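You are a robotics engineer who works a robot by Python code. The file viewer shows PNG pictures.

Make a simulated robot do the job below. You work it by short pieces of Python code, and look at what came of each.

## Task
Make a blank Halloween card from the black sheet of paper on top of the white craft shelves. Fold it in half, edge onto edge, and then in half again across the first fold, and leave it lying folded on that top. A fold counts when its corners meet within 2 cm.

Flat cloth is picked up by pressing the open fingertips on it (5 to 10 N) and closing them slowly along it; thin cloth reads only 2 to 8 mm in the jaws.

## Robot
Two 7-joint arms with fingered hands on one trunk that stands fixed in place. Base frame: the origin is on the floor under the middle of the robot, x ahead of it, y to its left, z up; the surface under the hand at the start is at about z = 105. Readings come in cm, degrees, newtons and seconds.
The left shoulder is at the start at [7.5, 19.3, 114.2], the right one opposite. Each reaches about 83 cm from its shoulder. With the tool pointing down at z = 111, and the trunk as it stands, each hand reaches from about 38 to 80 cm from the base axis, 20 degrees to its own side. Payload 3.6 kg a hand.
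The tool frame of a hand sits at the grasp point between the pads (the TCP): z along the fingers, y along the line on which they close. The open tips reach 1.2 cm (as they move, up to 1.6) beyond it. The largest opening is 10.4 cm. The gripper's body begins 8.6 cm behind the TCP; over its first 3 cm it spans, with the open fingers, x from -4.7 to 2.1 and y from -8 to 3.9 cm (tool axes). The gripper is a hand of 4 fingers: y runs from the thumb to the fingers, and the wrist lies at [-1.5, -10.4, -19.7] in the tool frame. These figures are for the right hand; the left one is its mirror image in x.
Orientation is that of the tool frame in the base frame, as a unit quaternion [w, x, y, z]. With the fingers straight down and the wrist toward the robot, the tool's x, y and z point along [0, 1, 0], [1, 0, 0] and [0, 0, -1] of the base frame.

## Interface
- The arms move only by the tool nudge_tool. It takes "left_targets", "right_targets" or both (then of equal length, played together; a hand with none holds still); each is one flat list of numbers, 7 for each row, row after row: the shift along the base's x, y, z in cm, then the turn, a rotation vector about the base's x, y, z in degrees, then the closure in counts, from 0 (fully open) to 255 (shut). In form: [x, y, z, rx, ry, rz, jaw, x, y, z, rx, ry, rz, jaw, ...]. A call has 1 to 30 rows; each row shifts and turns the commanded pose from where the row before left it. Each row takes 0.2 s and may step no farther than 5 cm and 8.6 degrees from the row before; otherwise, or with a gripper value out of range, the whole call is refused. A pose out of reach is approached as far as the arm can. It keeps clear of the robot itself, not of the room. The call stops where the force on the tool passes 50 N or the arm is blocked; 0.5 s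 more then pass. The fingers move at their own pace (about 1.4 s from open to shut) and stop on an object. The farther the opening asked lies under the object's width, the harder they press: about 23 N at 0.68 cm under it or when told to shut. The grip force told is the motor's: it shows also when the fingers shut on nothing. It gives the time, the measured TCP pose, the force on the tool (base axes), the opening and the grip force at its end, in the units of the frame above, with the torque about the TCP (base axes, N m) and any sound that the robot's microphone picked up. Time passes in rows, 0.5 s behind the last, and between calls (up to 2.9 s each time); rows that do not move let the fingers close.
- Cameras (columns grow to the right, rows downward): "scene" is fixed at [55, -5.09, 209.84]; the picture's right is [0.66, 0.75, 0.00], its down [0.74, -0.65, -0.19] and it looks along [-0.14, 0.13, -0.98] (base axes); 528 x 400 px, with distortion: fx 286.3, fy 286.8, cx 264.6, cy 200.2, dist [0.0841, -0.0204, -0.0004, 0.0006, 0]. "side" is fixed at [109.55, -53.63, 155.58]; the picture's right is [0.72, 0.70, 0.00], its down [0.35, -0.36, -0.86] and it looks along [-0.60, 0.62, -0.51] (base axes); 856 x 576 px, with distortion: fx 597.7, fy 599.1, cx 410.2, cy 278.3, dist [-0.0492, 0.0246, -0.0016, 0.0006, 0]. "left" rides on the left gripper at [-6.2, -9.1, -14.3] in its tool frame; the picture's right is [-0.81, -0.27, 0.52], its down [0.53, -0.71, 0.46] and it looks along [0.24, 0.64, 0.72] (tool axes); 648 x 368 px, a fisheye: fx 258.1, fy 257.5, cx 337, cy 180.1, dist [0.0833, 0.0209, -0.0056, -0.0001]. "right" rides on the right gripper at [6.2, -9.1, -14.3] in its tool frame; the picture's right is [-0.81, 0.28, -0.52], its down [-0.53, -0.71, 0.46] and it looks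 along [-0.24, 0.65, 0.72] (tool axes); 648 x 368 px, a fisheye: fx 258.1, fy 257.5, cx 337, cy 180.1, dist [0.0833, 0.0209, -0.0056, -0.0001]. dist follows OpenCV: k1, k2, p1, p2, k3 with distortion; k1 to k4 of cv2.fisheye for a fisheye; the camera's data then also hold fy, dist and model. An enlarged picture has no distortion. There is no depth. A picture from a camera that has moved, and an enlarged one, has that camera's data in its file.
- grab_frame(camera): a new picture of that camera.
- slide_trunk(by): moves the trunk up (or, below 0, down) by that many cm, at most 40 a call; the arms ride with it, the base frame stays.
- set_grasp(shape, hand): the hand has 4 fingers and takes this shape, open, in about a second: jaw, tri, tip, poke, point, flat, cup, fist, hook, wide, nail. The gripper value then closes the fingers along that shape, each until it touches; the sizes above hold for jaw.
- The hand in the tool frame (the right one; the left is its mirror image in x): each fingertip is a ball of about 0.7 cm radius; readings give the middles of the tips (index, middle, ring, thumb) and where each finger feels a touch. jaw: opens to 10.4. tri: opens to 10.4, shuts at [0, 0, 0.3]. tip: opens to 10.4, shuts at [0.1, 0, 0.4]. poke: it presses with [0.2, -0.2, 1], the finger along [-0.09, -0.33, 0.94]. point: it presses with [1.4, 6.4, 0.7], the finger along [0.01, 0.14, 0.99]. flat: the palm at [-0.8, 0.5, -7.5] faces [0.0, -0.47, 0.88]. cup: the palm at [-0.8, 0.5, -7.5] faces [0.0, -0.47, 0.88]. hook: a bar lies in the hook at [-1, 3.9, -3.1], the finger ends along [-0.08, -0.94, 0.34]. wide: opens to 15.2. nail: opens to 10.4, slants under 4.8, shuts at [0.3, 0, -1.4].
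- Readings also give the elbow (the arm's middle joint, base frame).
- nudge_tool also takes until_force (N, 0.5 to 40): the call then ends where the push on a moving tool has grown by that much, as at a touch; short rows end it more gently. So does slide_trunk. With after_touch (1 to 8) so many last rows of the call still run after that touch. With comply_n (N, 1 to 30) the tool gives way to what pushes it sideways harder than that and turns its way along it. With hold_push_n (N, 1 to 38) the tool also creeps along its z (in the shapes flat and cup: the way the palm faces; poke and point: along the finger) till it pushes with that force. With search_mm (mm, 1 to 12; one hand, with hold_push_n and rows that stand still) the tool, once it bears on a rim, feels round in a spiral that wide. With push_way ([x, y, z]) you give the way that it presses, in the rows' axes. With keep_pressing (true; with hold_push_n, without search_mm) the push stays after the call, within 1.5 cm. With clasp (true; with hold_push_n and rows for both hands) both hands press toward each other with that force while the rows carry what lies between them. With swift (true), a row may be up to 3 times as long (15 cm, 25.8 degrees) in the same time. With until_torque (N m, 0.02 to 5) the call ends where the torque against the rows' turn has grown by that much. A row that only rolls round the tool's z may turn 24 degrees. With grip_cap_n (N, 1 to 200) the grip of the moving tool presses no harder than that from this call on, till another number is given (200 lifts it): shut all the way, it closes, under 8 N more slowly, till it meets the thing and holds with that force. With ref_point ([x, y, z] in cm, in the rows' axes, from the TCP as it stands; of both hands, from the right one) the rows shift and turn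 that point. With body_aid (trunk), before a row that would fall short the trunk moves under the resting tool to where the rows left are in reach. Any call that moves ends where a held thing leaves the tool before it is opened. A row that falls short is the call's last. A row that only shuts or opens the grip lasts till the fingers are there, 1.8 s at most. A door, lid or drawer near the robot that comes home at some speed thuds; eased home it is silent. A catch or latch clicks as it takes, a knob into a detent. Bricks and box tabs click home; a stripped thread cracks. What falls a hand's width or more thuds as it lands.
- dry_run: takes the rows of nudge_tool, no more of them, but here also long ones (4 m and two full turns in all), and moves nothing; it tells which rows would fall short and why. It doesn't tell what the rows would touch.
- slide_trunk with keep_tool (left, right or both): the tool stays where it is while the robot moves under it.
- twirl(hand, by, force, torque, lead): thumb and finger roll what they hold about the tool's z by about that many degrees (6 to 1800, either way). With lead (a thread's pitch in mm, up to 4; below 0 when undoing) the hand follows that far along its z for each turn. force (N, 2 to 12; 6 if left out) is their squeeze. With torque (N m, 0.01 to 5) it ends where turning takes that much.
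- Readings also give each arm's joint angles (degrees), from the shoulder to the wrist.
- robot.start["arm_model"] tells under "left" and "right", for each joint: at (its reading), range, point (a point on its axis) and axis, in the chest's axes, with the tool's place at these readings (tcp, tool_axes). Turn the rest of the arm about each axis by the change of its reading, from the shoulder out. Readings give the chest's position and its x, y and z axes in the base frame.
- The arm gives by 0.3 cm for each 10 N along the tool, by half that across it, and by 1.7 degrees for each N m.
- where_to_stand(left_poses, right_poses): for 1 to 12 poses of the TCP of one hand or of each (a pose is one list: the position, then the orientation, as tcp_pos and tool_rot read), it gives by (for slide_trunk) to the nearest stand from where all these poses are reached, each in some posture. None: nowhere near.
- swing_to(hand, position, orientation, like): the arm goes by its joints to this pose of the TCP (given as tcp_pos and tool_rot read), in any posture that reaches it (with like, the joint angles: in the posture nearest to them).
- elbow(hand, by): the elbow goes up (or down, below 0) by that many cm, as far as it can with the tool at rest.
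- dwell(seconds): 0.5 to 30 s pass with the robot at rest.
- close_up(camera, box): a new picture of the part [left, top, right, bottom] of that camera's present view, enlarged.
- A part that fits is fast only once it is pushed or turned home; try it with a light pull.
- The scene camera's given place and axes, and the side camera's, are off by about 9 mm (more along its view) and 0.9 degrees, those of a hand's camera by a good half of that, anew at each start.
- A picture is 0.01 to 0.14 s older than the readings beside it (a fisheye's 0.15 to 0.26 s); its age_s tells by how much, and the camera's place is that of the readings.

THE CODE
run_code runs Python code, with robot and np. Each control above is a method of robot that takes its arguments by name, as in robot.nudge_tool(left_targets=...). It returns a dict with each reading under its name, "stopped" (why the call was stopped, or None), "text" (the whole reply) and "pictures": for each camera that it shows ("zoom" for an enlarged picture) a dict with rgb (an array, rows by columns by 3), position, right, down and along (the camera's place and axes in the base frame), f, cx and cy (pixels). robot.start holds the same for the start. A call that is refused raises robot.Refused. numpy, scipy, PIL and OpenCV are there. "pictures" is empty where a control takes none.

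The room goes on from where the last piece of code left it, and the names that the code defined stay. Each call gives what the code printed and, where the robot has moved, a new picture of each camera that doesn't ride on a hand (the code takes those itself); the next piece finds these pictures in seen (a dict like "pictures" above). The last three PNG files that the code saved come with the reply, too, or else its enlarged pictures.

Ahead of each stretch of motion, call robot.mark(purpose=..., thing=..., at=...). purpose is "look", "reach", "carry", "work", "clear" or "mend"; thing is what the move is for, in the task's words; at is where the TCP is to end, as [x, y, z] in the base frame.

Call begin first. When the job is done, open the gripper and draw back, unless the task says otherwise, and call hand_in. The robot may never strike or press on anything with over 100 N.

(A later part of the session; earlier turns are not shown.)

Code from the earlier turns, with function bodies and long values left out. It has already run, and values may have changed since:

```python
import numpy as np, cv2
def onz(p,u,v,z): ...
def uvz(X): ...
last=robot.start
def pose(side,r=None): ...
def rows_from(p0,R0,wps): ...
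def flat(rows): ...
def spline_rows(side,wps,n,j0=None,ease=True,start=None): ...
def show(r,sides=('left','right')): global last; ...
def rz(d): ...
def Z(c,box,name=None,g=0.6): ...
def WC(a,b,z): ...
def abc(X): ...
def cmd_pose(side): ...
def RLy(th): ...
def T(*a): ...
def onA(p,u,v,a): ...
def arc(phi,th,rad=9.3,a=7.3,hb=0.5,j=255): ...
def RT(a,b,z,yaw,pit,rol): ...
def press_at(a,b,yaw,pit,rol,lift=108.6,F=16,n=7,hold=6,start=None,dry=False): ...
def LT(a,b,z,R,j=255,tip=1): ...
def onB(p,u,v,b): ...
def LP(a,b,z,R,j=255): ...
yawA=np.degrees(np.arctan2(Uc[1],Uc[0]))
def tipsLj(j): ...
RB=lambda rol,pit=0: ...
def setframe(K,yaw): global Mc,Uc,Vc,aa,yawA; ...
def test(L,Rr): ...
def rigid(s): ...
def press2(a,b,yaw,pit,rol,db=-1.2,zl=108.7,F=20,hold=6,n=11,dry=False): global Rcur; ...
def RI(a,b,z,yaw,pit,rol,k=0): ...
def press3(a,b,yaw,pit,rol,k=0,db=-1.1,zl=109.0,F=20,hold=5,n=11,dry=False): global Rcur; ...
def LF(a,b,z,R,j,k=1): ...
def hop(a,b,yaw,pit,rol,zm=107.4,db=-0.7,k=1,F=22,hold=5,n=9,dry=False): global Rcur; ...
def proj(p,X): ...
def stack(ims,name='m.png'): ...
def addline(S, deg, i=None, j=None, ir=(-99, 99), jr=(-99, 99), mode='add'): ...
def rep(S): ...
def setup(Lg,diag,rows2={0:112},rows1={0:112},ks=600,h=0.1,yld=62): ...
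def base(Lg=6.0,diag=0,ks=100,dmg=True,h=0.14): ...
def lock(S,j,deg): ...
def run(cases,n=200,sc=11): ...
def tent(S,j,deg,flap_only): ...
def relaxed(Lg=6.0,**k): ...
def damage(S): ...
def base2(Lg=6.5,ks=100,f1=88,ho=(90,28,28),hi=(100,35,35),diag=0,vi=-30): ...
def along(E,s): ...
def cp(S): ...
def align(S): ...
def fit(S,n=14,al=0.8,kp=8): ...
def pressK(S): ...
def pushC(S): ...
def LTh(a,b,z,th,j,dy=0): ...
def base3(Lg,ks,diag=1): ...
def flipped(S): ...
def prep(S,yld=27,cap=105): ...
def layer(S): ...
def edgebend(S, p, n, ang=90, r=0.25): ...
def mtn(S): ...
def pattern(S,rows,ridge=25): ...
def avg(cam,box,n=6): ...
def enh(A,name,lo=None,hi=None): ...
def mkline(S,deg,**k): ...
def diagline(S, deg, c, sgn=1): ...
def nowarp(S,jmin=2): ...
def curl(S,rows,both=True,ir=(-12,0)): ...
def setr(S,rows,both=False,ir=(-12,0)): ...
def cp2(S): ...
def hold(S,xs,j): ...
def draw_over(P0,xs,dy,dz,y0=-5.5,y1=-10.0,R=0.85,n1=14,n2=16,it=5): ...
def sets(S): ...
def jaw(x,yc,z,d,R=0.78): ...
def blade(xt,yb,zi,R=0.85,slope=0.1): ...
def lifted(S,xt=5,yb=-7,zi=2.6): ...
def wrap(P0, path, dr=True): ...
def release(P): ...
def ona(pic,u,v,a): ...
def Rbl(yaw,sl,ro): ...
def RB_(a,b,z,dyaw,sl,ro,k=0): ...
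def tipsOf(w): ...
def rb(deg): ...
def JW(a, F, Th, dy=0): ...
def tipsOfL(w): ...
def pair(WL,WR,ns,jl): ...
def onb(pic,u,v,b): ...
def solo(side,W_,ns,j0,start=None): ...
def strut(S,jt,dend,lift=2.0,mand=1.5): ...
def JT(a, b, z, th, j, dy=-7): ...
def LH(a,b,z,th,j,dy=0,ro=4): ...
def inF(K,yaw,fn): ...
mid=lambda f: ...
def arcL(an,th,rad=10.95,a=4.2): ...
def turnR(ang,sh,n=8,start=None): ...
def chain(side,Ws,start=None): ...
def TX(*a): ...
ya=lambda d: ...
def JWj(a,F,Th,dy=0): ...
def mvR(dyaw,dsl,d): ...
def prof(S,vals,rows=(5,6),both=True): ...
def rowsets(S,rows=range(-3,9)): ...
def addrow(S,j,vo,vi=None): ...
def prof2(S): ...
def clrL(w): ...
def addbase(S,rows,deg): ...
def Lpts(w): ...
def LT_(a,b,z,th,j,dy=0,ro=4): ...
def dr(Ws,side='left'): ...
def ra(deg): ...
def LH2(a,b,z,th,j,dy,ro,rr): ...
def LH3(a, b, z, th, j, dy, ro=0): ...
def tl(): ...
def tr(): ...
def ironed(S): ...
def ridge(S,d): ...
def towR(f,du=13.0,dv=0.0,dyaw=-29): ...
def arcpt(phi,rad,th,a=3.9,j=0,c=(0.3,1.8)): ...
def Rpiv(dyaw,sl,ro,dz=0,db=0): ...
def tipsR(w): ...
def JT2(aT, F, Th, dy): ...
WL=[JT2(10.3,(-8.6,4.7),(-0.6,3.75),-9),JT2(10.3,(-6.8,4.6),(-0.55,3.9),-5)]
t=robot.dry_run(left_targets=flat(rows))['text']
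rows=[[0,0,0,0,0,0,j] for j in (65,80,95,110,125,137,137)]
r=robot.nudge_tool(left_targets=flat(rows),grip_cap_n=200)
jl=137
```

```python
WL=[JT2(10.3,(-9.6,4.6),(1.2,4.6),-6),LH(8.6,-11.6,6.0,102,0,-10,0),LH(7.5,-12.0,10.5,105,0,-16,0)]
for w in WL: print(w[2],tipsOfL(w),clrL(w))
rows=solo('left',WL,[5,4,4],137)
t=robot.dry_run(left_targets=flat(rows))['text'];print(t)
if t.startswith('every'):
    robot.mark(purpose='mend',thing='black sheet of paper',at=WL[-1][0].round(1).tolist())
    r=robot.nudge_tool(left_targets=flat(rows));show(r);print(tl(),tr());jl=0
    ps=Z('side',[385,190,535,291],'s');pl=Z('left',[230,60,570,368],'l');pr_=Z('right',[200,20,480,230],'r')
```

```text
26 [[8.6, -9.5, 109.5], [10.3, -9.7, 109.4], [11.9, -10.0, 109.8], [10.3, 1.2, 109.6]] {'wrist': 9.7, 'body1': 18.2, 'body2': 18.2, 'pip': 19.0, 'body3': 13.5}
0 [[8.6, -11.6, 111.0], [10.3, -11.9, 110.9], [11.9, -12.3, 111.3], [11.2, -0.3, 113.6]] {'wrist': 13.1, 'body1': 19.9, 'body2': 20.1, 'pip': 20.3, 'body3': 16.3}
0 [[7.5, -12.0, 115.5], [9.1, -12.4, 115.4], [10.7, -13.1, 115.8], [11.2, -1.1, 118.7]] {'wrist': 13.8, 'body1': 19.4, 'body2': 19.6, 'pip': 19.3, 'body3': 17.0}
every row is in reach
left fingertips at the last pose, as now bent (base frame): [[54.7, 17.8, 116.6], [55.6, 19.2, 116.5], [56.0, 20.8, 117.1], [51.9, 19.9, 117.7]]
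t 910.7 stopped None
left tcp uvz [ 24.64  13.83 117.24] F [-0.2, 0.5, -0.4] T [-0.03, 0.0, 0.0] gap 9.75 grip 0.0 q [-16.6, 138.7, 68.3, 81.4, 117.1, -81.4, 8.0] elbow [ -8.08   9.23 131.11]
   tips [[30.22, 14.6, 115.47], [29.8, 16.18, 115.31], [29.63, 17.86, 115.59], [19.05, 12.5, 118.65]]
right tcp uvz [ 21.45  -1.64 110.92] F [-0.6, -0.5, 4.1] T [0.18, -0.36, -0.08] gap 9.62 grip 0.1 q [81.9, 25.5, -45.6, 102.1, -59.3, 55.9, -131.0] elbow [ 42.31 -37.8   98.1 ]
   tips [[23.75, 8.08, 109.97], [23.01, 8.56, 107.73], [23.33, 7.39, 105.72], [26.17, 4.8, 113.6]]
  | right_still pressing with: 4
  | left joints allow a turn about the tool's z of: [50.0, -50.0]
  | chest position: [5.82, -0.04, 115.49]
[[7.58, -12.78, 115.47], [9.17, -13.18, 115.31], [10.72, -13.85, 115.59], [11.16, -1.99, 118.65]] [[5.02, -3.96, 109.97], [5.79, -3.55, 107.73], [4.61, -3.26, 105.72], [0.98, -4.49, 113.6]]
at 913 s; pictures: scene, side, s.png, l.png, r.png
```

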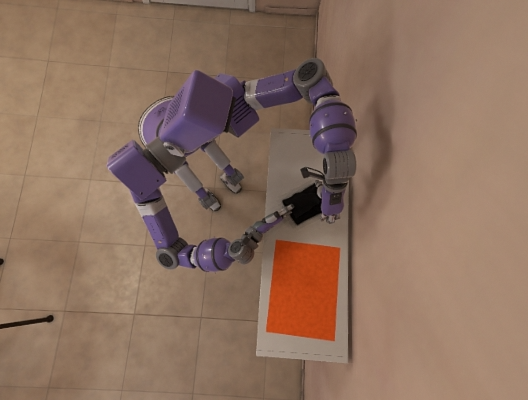

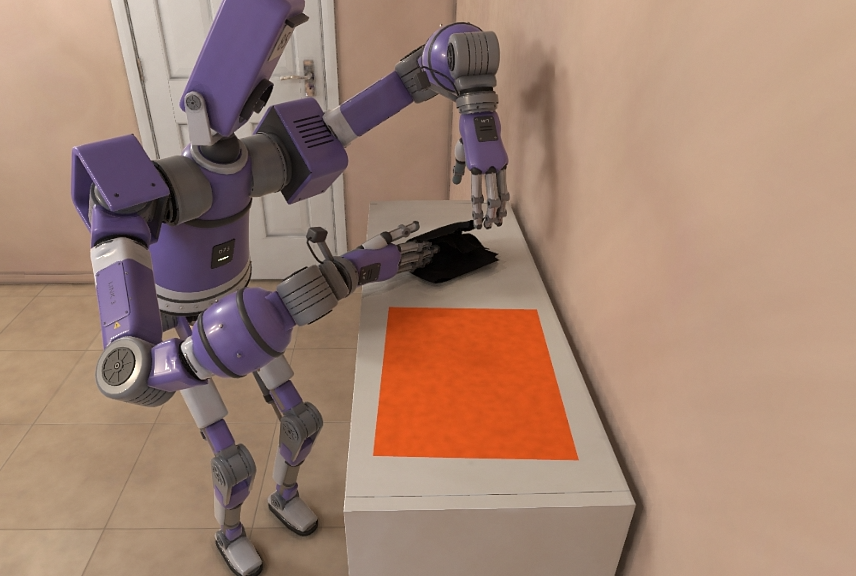

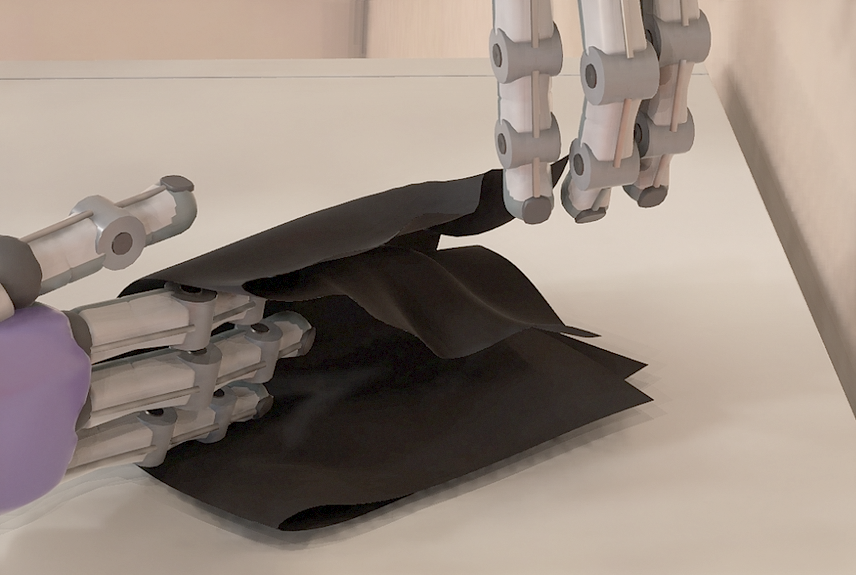

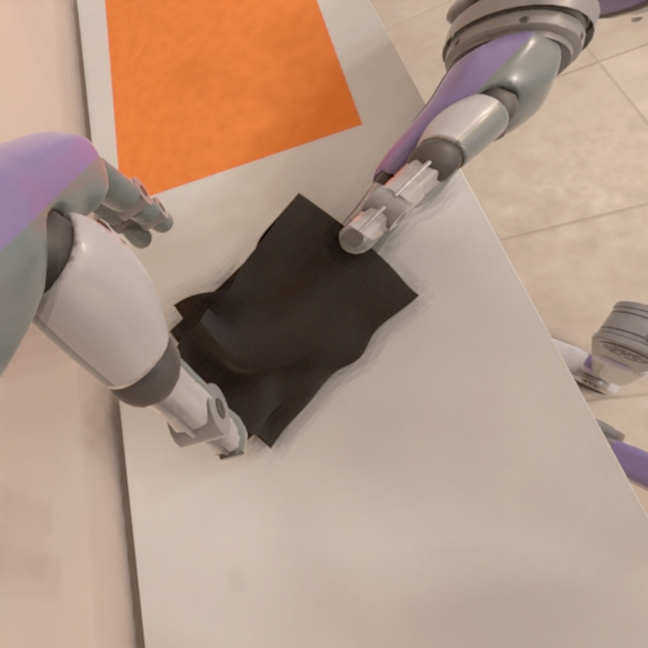

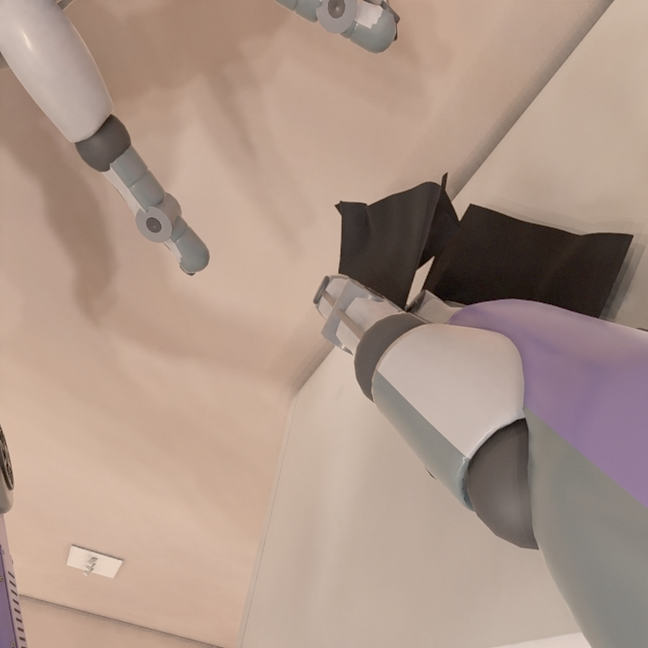

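```python
pR,RR=pose('right');ring=(np.array(last['right_fingertips'])@RR.T+pR)[2]
n=12;s=np.linspace(0,1,n+1);s=0.6*s+0.4*(1-np.cos(np.pi*s))/2
rows=rows_from(pR,RR,[towR(f,1.0,3.2,-29) for f in s[1:]])
t=robot.dry_run(right_targets=flat(rows))['text'];print(t)
if t.startswith('every'):
    robot.mark(purpose='mend',thing='black sheet of paper',at=towR(1,1.0,3.2,-29)[0].round(1).tolist())
    r=robot.nudge_tool(right_targets=flat(rows+[[0,0,0,0,0,0,0]]*2),hold_push_n=3.5,push_way=[0,0,-1],keep_pressing=True);show(r,('right',))
    ps=Z('side',[385,200,535,301],'s');pl=Z('left',[230,60,570,368],'l');psc=Z('scene',[265,165,355,233],'sc')
```

```text
every row is in reach
right fingertips at the last pose, as now bent (base frame): [[52.0, 17.0, 109.7], [52.3, 17.8, 107.5], [51.2, 17.1, 105.4], [49.7, 13.6, 113.3]]
t 918.9 stopped None
right tcp uvz [ 18.08   3.75 110.94] F [-1.2, 0.1, 4.2] T [0.0, -0.34, 0.04] gap 9.62 grip 0.1 q [80.1, 25.6, -54.4, 122.0, -124.0, 33.9, -71.4] elbow [ 41.48 -38.1   97.17]
   tips [[24.8, 11.14, 109.98], [24.37, 11.92, 107.74], [24.37, 10.61, 105.8], [25.35, 7.09, 113.59]]
  | left_mean force: [0.12, -0.12, 0.23]
  | right_mean force: [0.26, 0.0, 3.15]
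  | right_still pressing with: 3.5
  | right joints allow a turn about the tool's z of: [360.0, -170.0]
  | chest position: [5.81, -0.02, 115.49]
at 921 s; pictures: scene, side, s.png, l.png, sc.png
```

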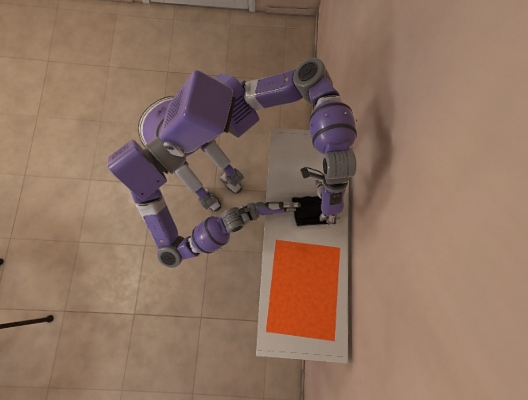

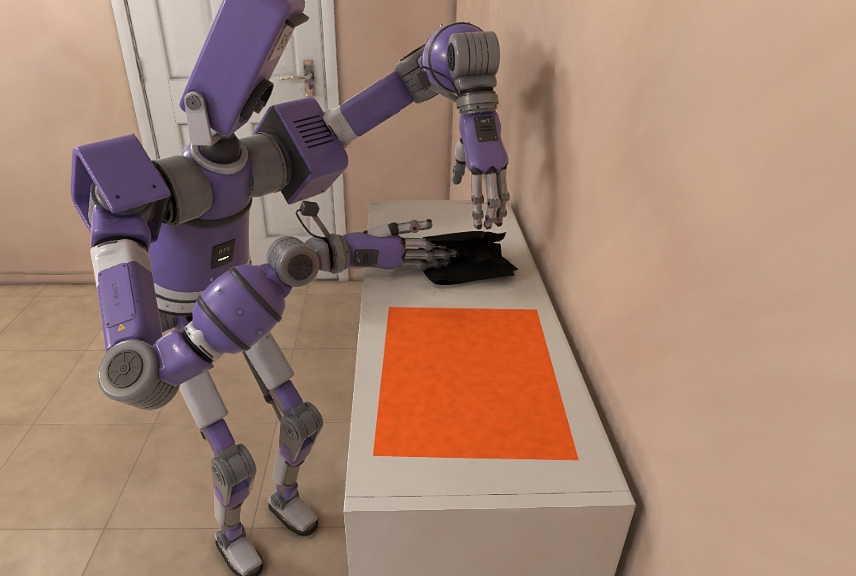

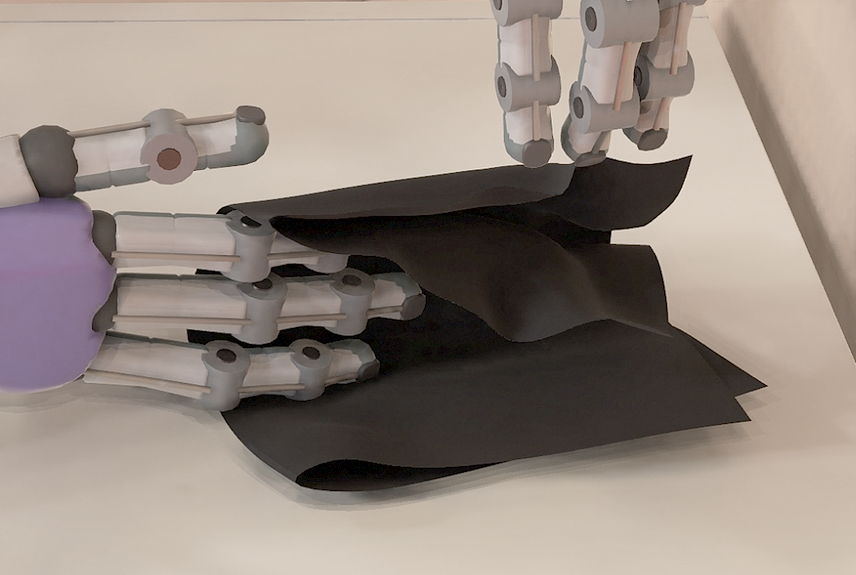

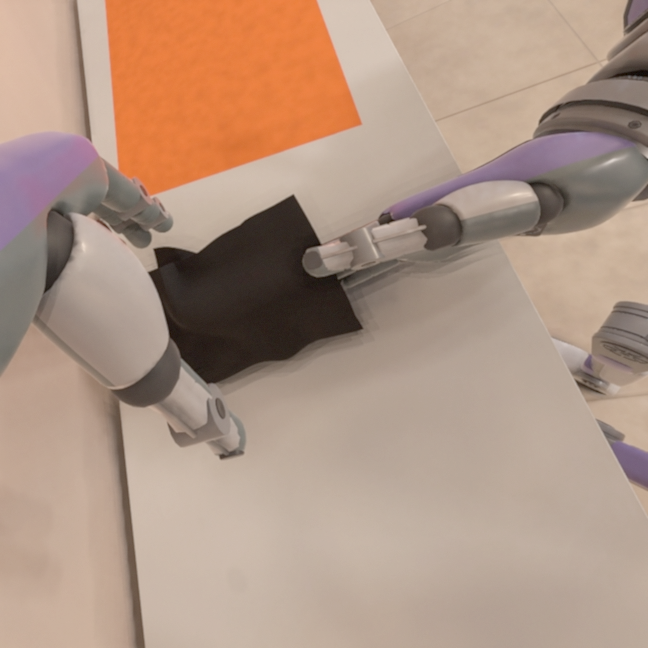

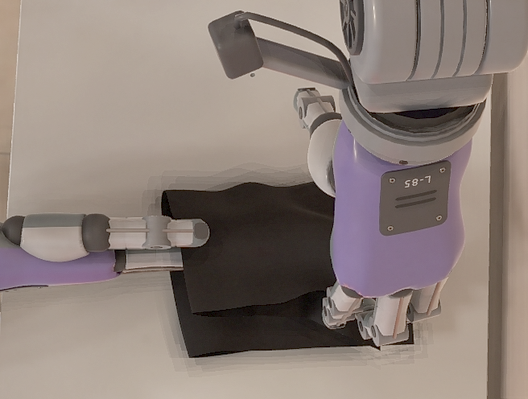

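```python
K=T((pl,362,328),(psc,161,190));Kw=WC(K[0][0],K[0][1],105);setframe(Kw[:2],47.3+4);print(K,uvz(Kw))
print('M2',T((ps,271,219),(pl,293,194),(psc,193,313)),'M1',T((ps,297,481),(psc,189,357)))
print('A',T((ps,751,420),(psc,413,345)),'D',[abc(onz(ps,767,386,z)).round(1).tolist() for z in (105.3,106)])
print('inner',[onb(ps,u,v,-8.2) for u,v in [(340,253),(400,270),(450,300),(500,338)]],T((ps,672,336),(pl,153,248)))
print('outer edge',[abc(onz(psc,u,v,112)).round(1).tolist() for u,v in [(230,309),(280,298),(320,292)]])
print(tl(),tr())
```

```text
([3.8, -1.0, 106.4], [0.02, 0.02]) [ 21.75   5.58 105.  ]
M2 ([0.8, -8.4, 113.1], [0.34, 0.35, 0.18]) M1 ([1.4, -10.4, 105.8], [0.25, 0.25])
A ([14.8, -10.4, 106.8], [0.17, 0.17]) D [[16.9, -5.9, 105.3], [16.5, -7.1, 106.0]]
inner [[3.1, -8.2, 111.9], [4.9, -8.2, 111.2], [6.4, -8.2, 110.2], [7.9, -8.2, 108.8]] ([12.1, -10.5, 109.7], [0.32, 0.32])
outer edge [[3.0, -8.3, 112.0], [5.9, -7.8, 112.0], [8.3, -7.5, 112.0]]
[[8.41, -9.05, 115.44], [10.02, -8.74, 115.28], [11.71, -8.68, 115.56], [7.1, 2.24, 118.64]] [[5.33, -3.44, 109.98], [6.14, -3.06, 107.74], [4.83, -2.97, 105.8], [1.25, -3.7, 113.59]]
at 921 s; pictures: none, as the robot has not moved
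```

```python
Wa=[LH(5.5,-10.8,8.6,108,0,0,0),LH(4.3,-10.8,4.2,113,0,-3,0),LH(4.2,-8.8,3.0,113,0,-4,0),LH(4.3,-7.1,3.1,113,0,-4,0)]
Wb=[LH(4.9,-6.3,5.3,113,0,-3,0),LH(5.5,-5.0,7.2,113,0,-2,0),LH(5.6,-2.8,8.6,110,0,0,0)]
rows=spline_rows('left',Wa,11,j0=0,start=cmd_pose('left'))+solo('left',Wb,[5,5,5],0,start=Wa[-1][:2])
t=robot.dry_run(left_targets=flat(rows))['text'];print(t)
for w in Wa+Wb: print(tipsOfL(w))
if t.startswith('every'):
    robot.mark(purpose='mend',thing='black sheet of paper',at=Wb[-1][0].round(1).tolist())
    r=robot.nudge_tool(left_targets=flat(rows));show(r);print(tl(),tr())
    ps=Z('side',[385,185,535,286],'s');pl=Z('left',[230,60,570,368],'l');pr_=Z('right',[200,20,480,230],'r')
```

```text
every row is in reach
left fingertips at the last pose, as now bent (base frame): [[51.6, 17.7, 113.6], [52.7, 19.0, 113.5], [53.9, 20.2, 113.8], [43.4, 25.1, 117.8]]
[[5.5, -10.8, 113.6], [7.2, -10.8, 113.5], [8.9, -11.0, 113.9], [6.1, 0.5, 117.4]]
[[4.3, -10.8, 109.2], [6.0, -10.8, 109.1], [7.7, -11.2, 109.4], [5.5, 0.1, 113.9]]
[[4.2, -8.8, 108.0], [5.9, -8.9, 107.9], [7.6, -9.2, 108.2], [5.6, 2.0, 112.7]]
[[4.3, -7.1, 108.1], [6.0, -7.2, 108.0], [7.7, -7.5, 108.3], [5.7, 3.7, 112.8]]
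[[4.9, -6.3, 110.3], [6.6, -6.3, 110.2], [8.3, -6.7, 110.5], [6.1, 4.6, 115.0]]
[[5.5, -5.0, 112.2], [7.2, -5.0, 112.1], [8.9, -5.3, 112.4], [6.5, 5.9, 116.9]]
[[5.6, -2.8, 113.6], [7.3, -2.8, 113.5], [9.0, -3.0, 113.8], [6.2, 8.3, 117.8]]
t 929.7 stopped None
left tcp uvz [ 18.69  11.61 115.88] F [0.0, 0.3, 0.6] T [-0.01, -0.01, -0.02] gap 9.75 grip 0.0 q [-13.6, 131.2, 68.5, 92.1, 119.2, -86.8, 2.2] elbow [-11.78   9.6  129.58]
   tips [[24.13, 11.42, 113.6], [23.97, 13.05, 113.46], [24.11, 14.73, 113.73], [13.1, 11.26, 117.81]]
right tcp uvz [ 18.11   3.75 110.93] F [-0.1, 0.7, 3.0] T [0.0, -0.34, 0.01] gap 9.62 grip 0.1 q [80.4, 25.4, -54.2, 122.2, -124.1, 34.3, -71.1] elbow [ 42.07 -38.19  96.83]
   tips [[24.85, 11.12, 109.97], [24.43, 11.89, 107.73], [24.17, 10.65, 105.71], [25.38, 7.07, 113.59]]
  | right_still pressing with: 3.5
  | left joints allow a turn about the tool's z of: [70.0, -80.0]
  | chest position: [5.76, -0.02, 115.27]
[[5.66, -2.78, 113.6], [7.3, -2.74, 113.46], [8.96, -3.0, 113.73], [6.26, 8.23, 117.81]] [[5.31, -3.48, 109.97], [6.11, -3.12, 107.73], [4.89, -2.78, 105.71], [1.23, -3.73, 113.59]]
at 932 s; pictures: scene, side, s.png, l.png, r.png
```

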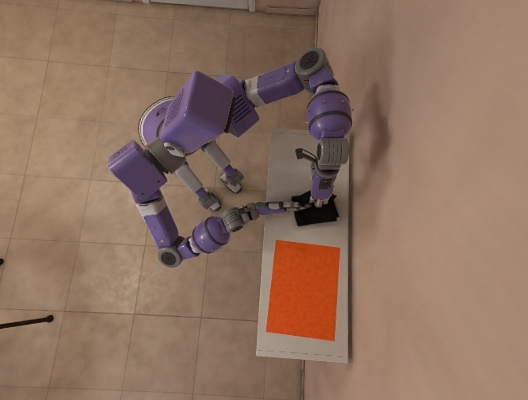

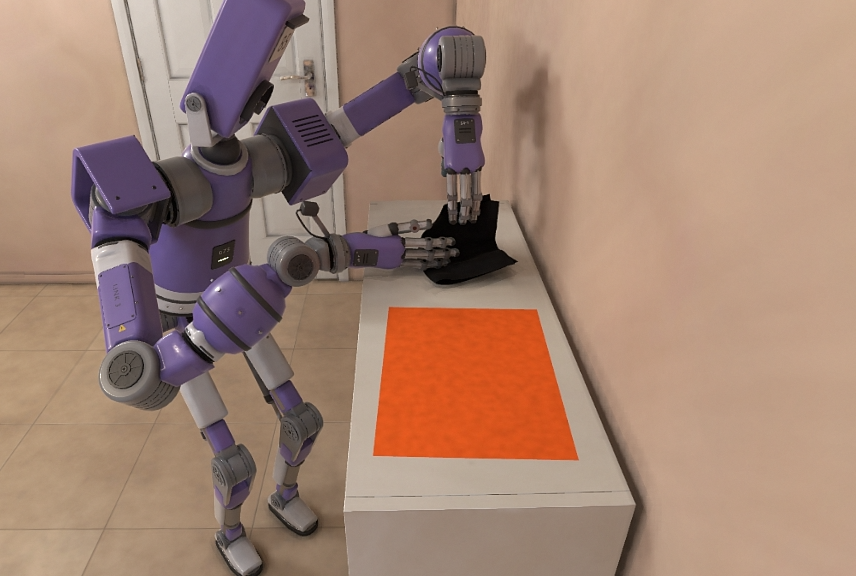

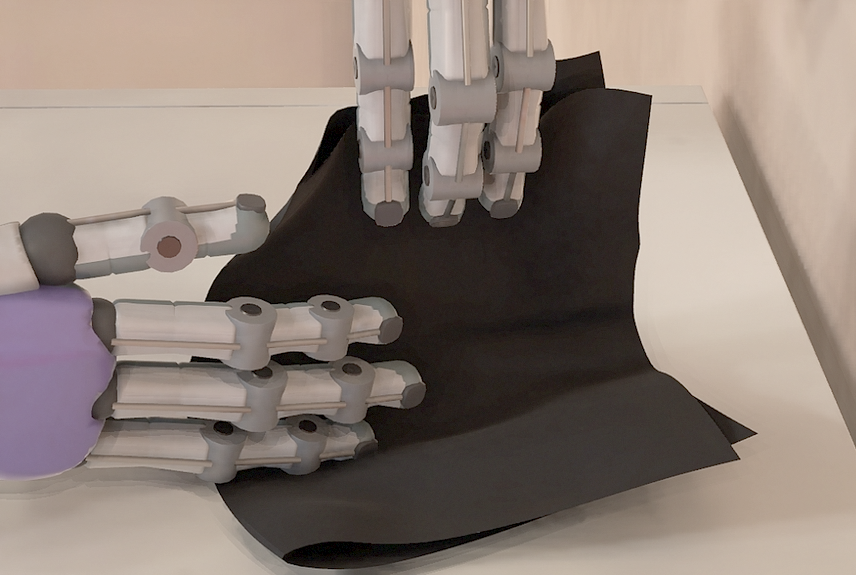

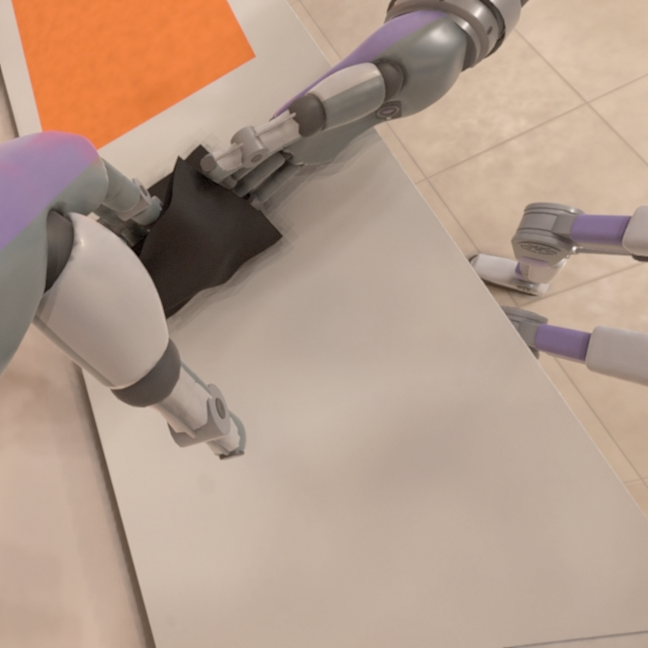

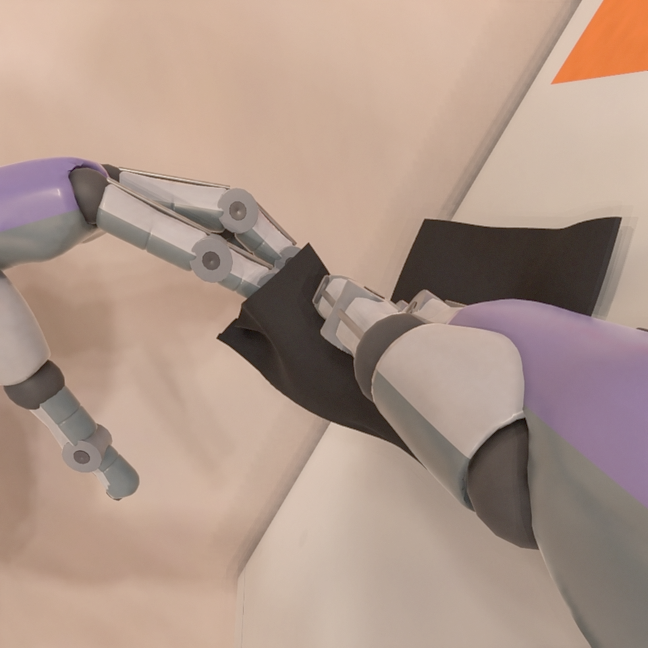

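```python
Wb=[LH(5.9,-0.6,9.1,107,0,0,0),LH(5.6,2.2,9.0,104,0,2,0),LH(4.9,5.2,7.6,101,0,3,0),LH(4.5,7.6,5.1,99,0,4,0),LH(4.3,8.7,2.4,97,0,4,0)]
rows=spline_rows('left',Wb,20,j0=0,start=cmd_pose('left'))
t=robot.dry_run(left_targets=flat(rows))['text'];print(t)
if t.startswith('every'):
    robot.mark(purpose='mend',thing='black sheet of paper',at=Wb[-1][0].round(1).tolist())
    r=robot.nudge_tool(left_targets=flat(rows));show(r);print(tl(),tr())
    ps=Z('side',[385,185,535,286],'s');pl=Z('left',[230,60,570,368],'l');psc=Z('scene',[255,150,355,226],'sc')
```

```text
every row is in reach
left fingertips at the last pose, as now bent (base frame): [[41.8, 23.9, 107.4], [42.7, 25.3, 107.3], [43.8, 26.6, 107.6], [32.5, 31.0, 109.0]]
t 939.4 stopped None
left tcp uvz [  6.8    9.08 108.47] F [0.5, -0.8, -0.2] T [-0.02, -0.04, 0.0] gap 9.74 grip 0.2 q [-3.8, 93.8, 64.9, 127.4, 107.7, -82.2, 9.7] elbow [-27.55   7.9  117.42]
   tips [[12.62, 9.35, 107.52], [12.38, 10.97, 107.35], [12.32, 12.65, 107.66], [0.97, 8.26, 109.04]]
right tcp uvz [ 18.11   3.77 110.94] F [-1.0, 0.0, 3.4] T [0.04, -0.28, 0.03] gap 9.62 grip 0.0 q [80.4, 25.4, -54.1, 122.2, -124.2, 34.5, -71.0] elbow [ 42.07 -38.19  96.83]
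   tips [[24.84, 11.15, 109.95], [24.42, 11.92, 107.71], [24.16, 10.67, 105.7], [25.38, 7.11, 113.58]]
  | right_still pressing with: 3.5
  | left joints allow a turn about the tool's z of: [180.0, -160.0]
  | chest position: [5.76, -0.03, 115.27]
[[4.4, 8.84, 107.52], [6.03, 8.97, 107.35], [7.71, 8.91, 107.66], [4.12, 20.54, 109.04]] [[5.34, -3.48, 109.95], [6.13, -3.11, 107.71], [4.91, -2.77, 105.7], [1.27, -3.73, 113.58]]
at 942 s; pictures: scene, side, s.png, l.png, sc.png
```

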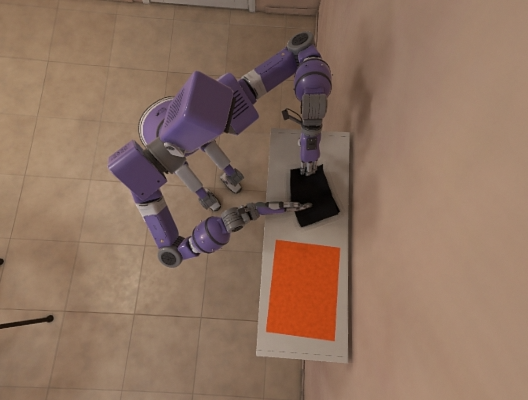

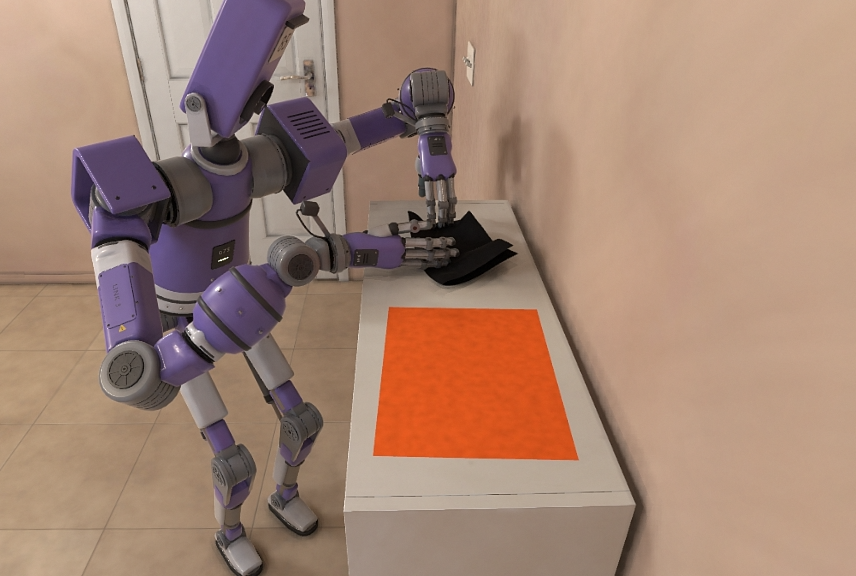

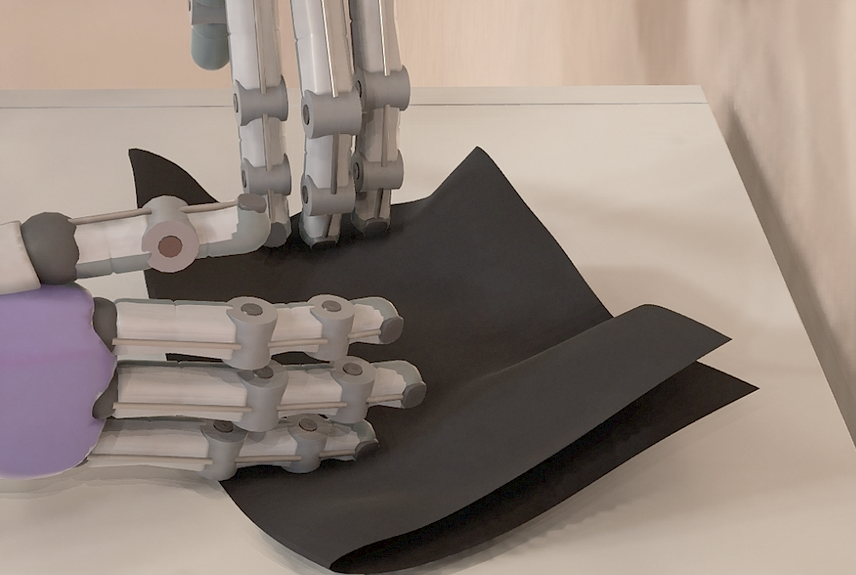

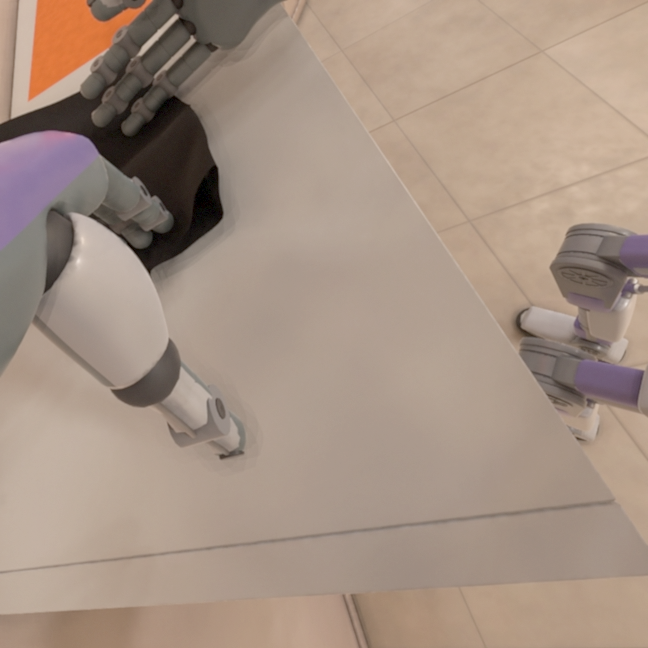

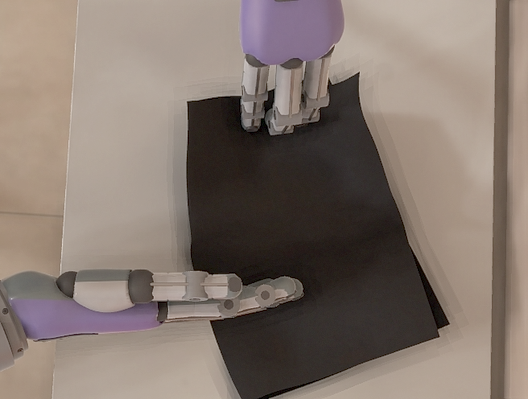

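```python
robot.mark(purpose='mend',thing='black sheet of paper',at=(pose('left')[0]-[0,0,1.6]).round(1).tolist())
r=robot.nudge_tool(left_targets=flat([[0,0,-0.4,0,0,0,0]]*3+[[0,0,-0.15,0,0,0,0]]*2+[[0,0,0,0,0,0,0]]*3),hold_push_n=5.0,push_way=[0,0,-1],keep_pressing=True);show(r);print(tl(),tr())
ps=Z('side',[385,190,535,291],'s');psc=Z('scene',[262,155,362,231],'sc');pl=Z('left',[200,20,500,320],'l')
```

```text
t 944.5 stopped None
left tcp uvz [  6.89   8.99 106.87] F [-0.4, -0.4, 3.9] T [-0.13, -0.2, -0.01] gap 9.43 grip 0.1 q [-4.7, 92.1, 63.4, 129.2, 105.5, -80.4, 9.5] elbow [-28.17   7.82 116.49]
   tips [[12.6, 9.16, 105.97], [12.47, 10.88, 105.78], [12.34, 12.5, 106.16], [1.05, 8.17, 107.42]]
right tcp uvz [ 18.1    3.76 110.95] F [-0.4, 1.6, 2.8] T [0.02, -0.3, 0.0] gap 9.62 grip 0.0 q [80.4, 25.4, -54.2, 122.1, -124.1, 34.5, -71.1] elbow [ 42.07 -38.19  96.83]
   tips [[24.83, 11.14, 109.96], [24.41, 11.91, 107.72], [24.15, 10.66, 105.71], [25.37, 7.1, 113.59]]
  | left_mean force: [0.21, 0.31, 3.11]
  | left_still pressing with: 5
  | right_mean force: [-0.19, -0.26, 3.15]
  | right_still pressing with: 3.5
  | left joints allow a turn about the tool's z of: [180.0, -160.0]
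  | chest position: [5.73, -0.03, 115.28]
[[4.21, 8.88, 105.97], [5.93, 8.89, 105.78], [7.55, 8.9, 106.16], [4.02, 20.46, 107.42]] [[5.33, -3.46, 109.96], [6.12, -3.09, 107.72], [4.9, -2.75, 105.71], [1.26, -3.72, 113.59]]
at 947 s; pictures: scene, side, s.png, sc.png, l.png
```

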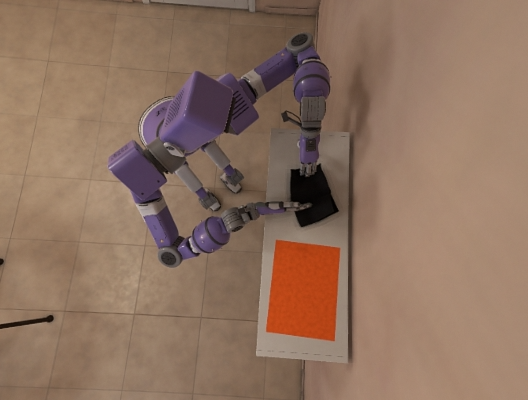

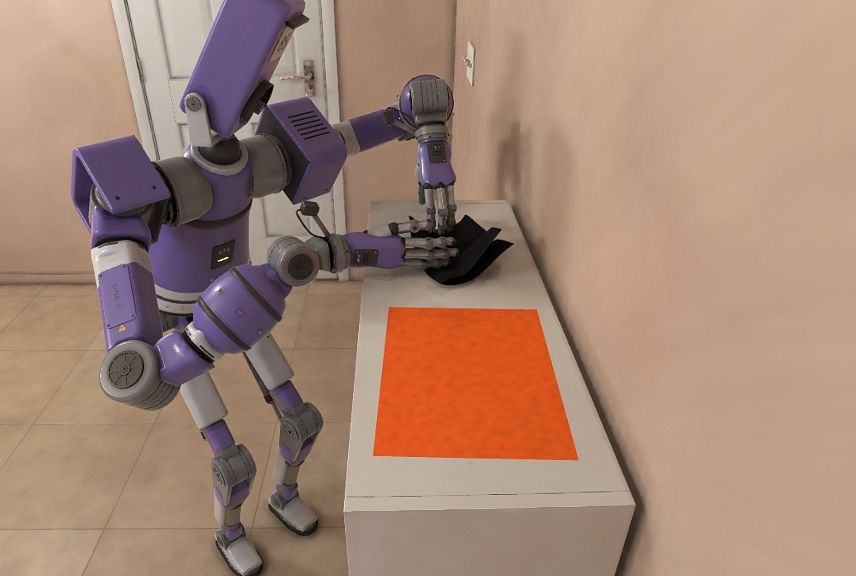

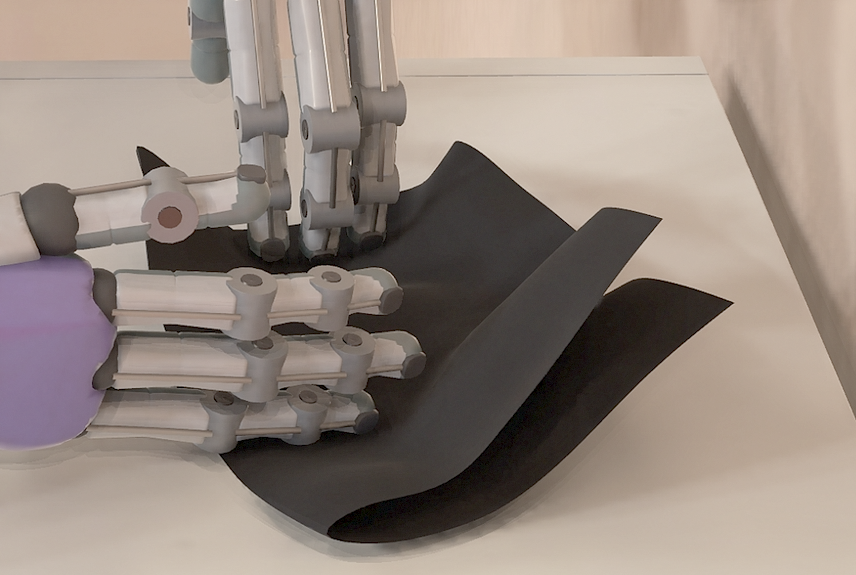

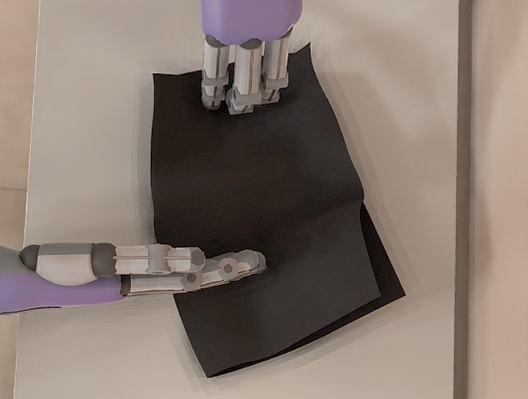

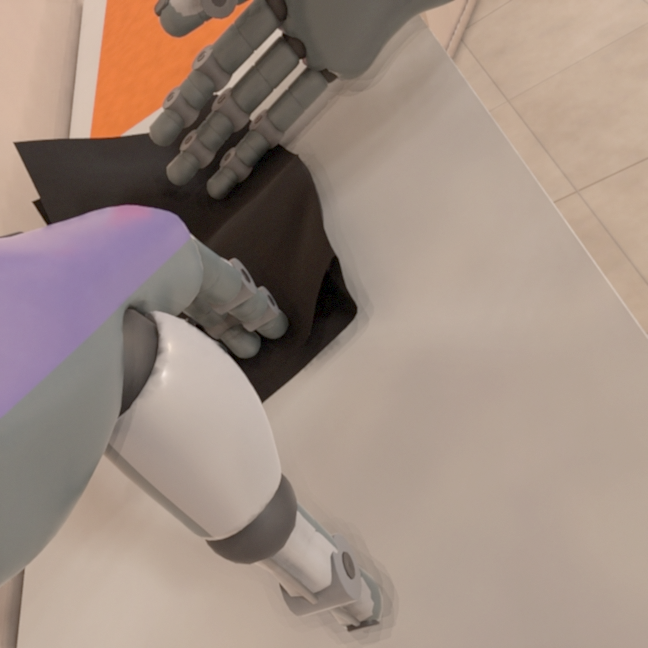

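```python
print('M1',T((ps,328,532),(psc,208,377)))
print('M2',T((ps,138,147),(psc,153,73)),T((ps,138,147),(psc,153,73),(pl,335,257)))
print('B',T((ps,459,141),(psc,310,42)))
print('A',T((ps,662,218),(psc,380,297),(pl,14,142)))
print('D',T((ps,734,302),(psc,406,295),(pl,33,202)))
print('K',T((pl,298,155),(psc,160,245)))
print('far hinge',T((ps,575,232),(psc,364,200)))
print('flap edge',[abc(onz(pl,u,v,105.3)).round(1).tolist() for u,v in [(357,313),(310,360),(265,400)]])
print('closed edge',[abc(onz(psc,u,v,105.4)).round(1).tolist() for u,v in [(153,120),(151,175),(155,235),(175,300)]])
psc2=Z('scene',[300,158,340,188],'sc2',0.4)
```

```text
M1 ([2.5, -10.8, 106.2], [0.03, 0.03])
M2 ([-0.2, 9.9, 109.0], [0.0, 0.0]) ([-0.3, 10.0, 108.9], [0.1, 0.1, 0.17])
B ([11.1, 12.1, 107.6], [0.09, 0.09])
A ([12.8, -6.8, 113.4], [0.11, 0.11, 0.1])
D ([15.3, -6.4, 110.4], [0.04, 0.07, 0.08])
K ([-0.3, -1.4, 105.2], [0.27, 0.27])
far hinge ([12.8, 0.3, 109.7], [0.54, 0.54])
flap edge [[0.2, 10.3, 105.3], [3.0, 11.2, 105.3], [5.7, 11.9, 105.3]]
closed edge [[-0.0, 7.5, 105.4], [-0.4, 3.5, 105.4], [-0.4, -0.7, 105.4], [0.7, -5.4, 105.4]]
at 950 s; pictures: sc2.png
```

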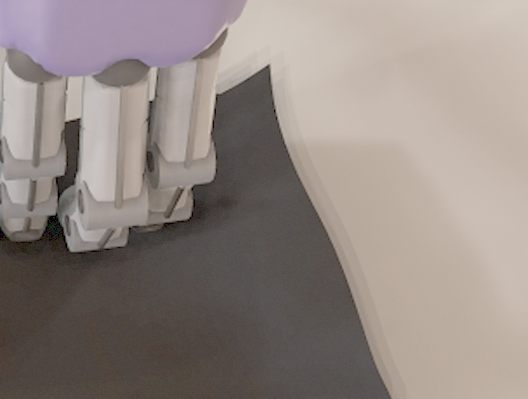

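```python
tF=np.array([[1.14,9.35,-2.24],[-1.14,10.42,-1.78],[-3.25,9.5,-2.15],[4.2,5.55,-4.6]])
def RR_(a,b,z,dyaw,sl,ro,k=2):
    R=Rbl(yawA+dyaw,sl,ro);return (WC(a,b,105+z)-R@tF[k],R,0)
Ws=[RR_(4.9,-2.4,2.5,-1,8,96),RR_(6.0,1.0,5.0,3,7,90),RR_(9.6,4.4,5.0,7,5,84),RR_(9.8,4.7,1.5,7,4.5,82)]
for w in Ws: print(tipsR(w))
rows=spline_rows('right',Ws,16,j0=0,start=pose('right'))
t=robot.dry_run(right_targets=flat(rows))['text'];print(t)
if t.startswith('every'):
    robot.mark(purpose='mend',thing='black sheet of paper',at=Ws[-1][0].round(1).tolist())
    r=robot.nudge_tool(right_targets=flat(rows));show(r);print(tl(),tr())
    ps=Z('side',[375,180,525,281],'s');psc=Z('scene',[262,155,362,231],'sc');pl=Z('left',[200,20,500,320],'l')
```

```text
[[5.3, -2.9, 111.8], [6.2, -2.7, 109.4], [4.9, -2.4, 107.5], [1.3, -3.4, 115.5]]
[[6.4, 1.0, 114.4], [7.2, 1.0, 112.0], [6.0, 1.0, 110.0], [2.3, 0.5, 118.0]]
[[9.8, 4.9, 114.4], [10.7, 4.7, 112.0], [9.6, 4.4, 110.0], [5.6, 4.4, 117.8]]
[[9.9, 5.3, 110.8], [10.9, 5.0, 108.5], [9.8, 4.7, 106.5], [5.7, 4.9, 114.3]]
every row is in reach
right fingertips at the last pose, as now bent (base frame): [[48.4, 25.9, 110.5], [49.1, 26.5, 108.4], [48.4, 25.6, 106.2], [45.8, 22.4, 113.9]]
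t 956.1 stopped None
left tcp uvz [  6.95   8.97 106.85] F [-0.6, -2.0, 5.9] T [-0.15, -0.29, -0.05] gap 9.47 grip 0.1 q [-4.7, 92.0, 63.3, 129.4, 105.4, -80.2, 9.4] elbow [-27.88   7.52 116.26]
   tips [[12.66, 9.13, 105.96], [12.53, 10.85, 105.77], [12.4, 12.46, 106.16], [1.11, 8.17, 107.38]]
right tcp uvz [ 11.31   6.67 109.24] F [0.1, 0.5, 1.4] T [-0.01, -0.05, -0.02] gap 9.62 grip 0.0 q [90.7, 16.8, -64.6, 112.3, -114.4, 31.7, -92.5] elbow [ 41.57 -31.8  100.31]
   tips [[16.39, 15.21, 110.58], [16.41, 16.14, 108.36], [16.98, 15.12, 106.35], [16.8, 10.95, 113.97]]
  | left_still pressing with: 5
  | right joints allow a turn about the tool's z of: [360.0, -20.0]
  | chest position: [5.75, -0.04, 115.27]
[[4.17, 8.82, 105.96], [5.89, 8.82, 105.77], [7.52, 8.84, 106.16], [4.02, 20.41, 107.38]] [[9.98, 4.67, 110.58], [10.9, 4.58, 108.36], [9.85, 4.09, 106.35], [5.7, 4.56, 113.97]]
at 958 s; pictures: scene, side, s.png, sc.png, l.png
```

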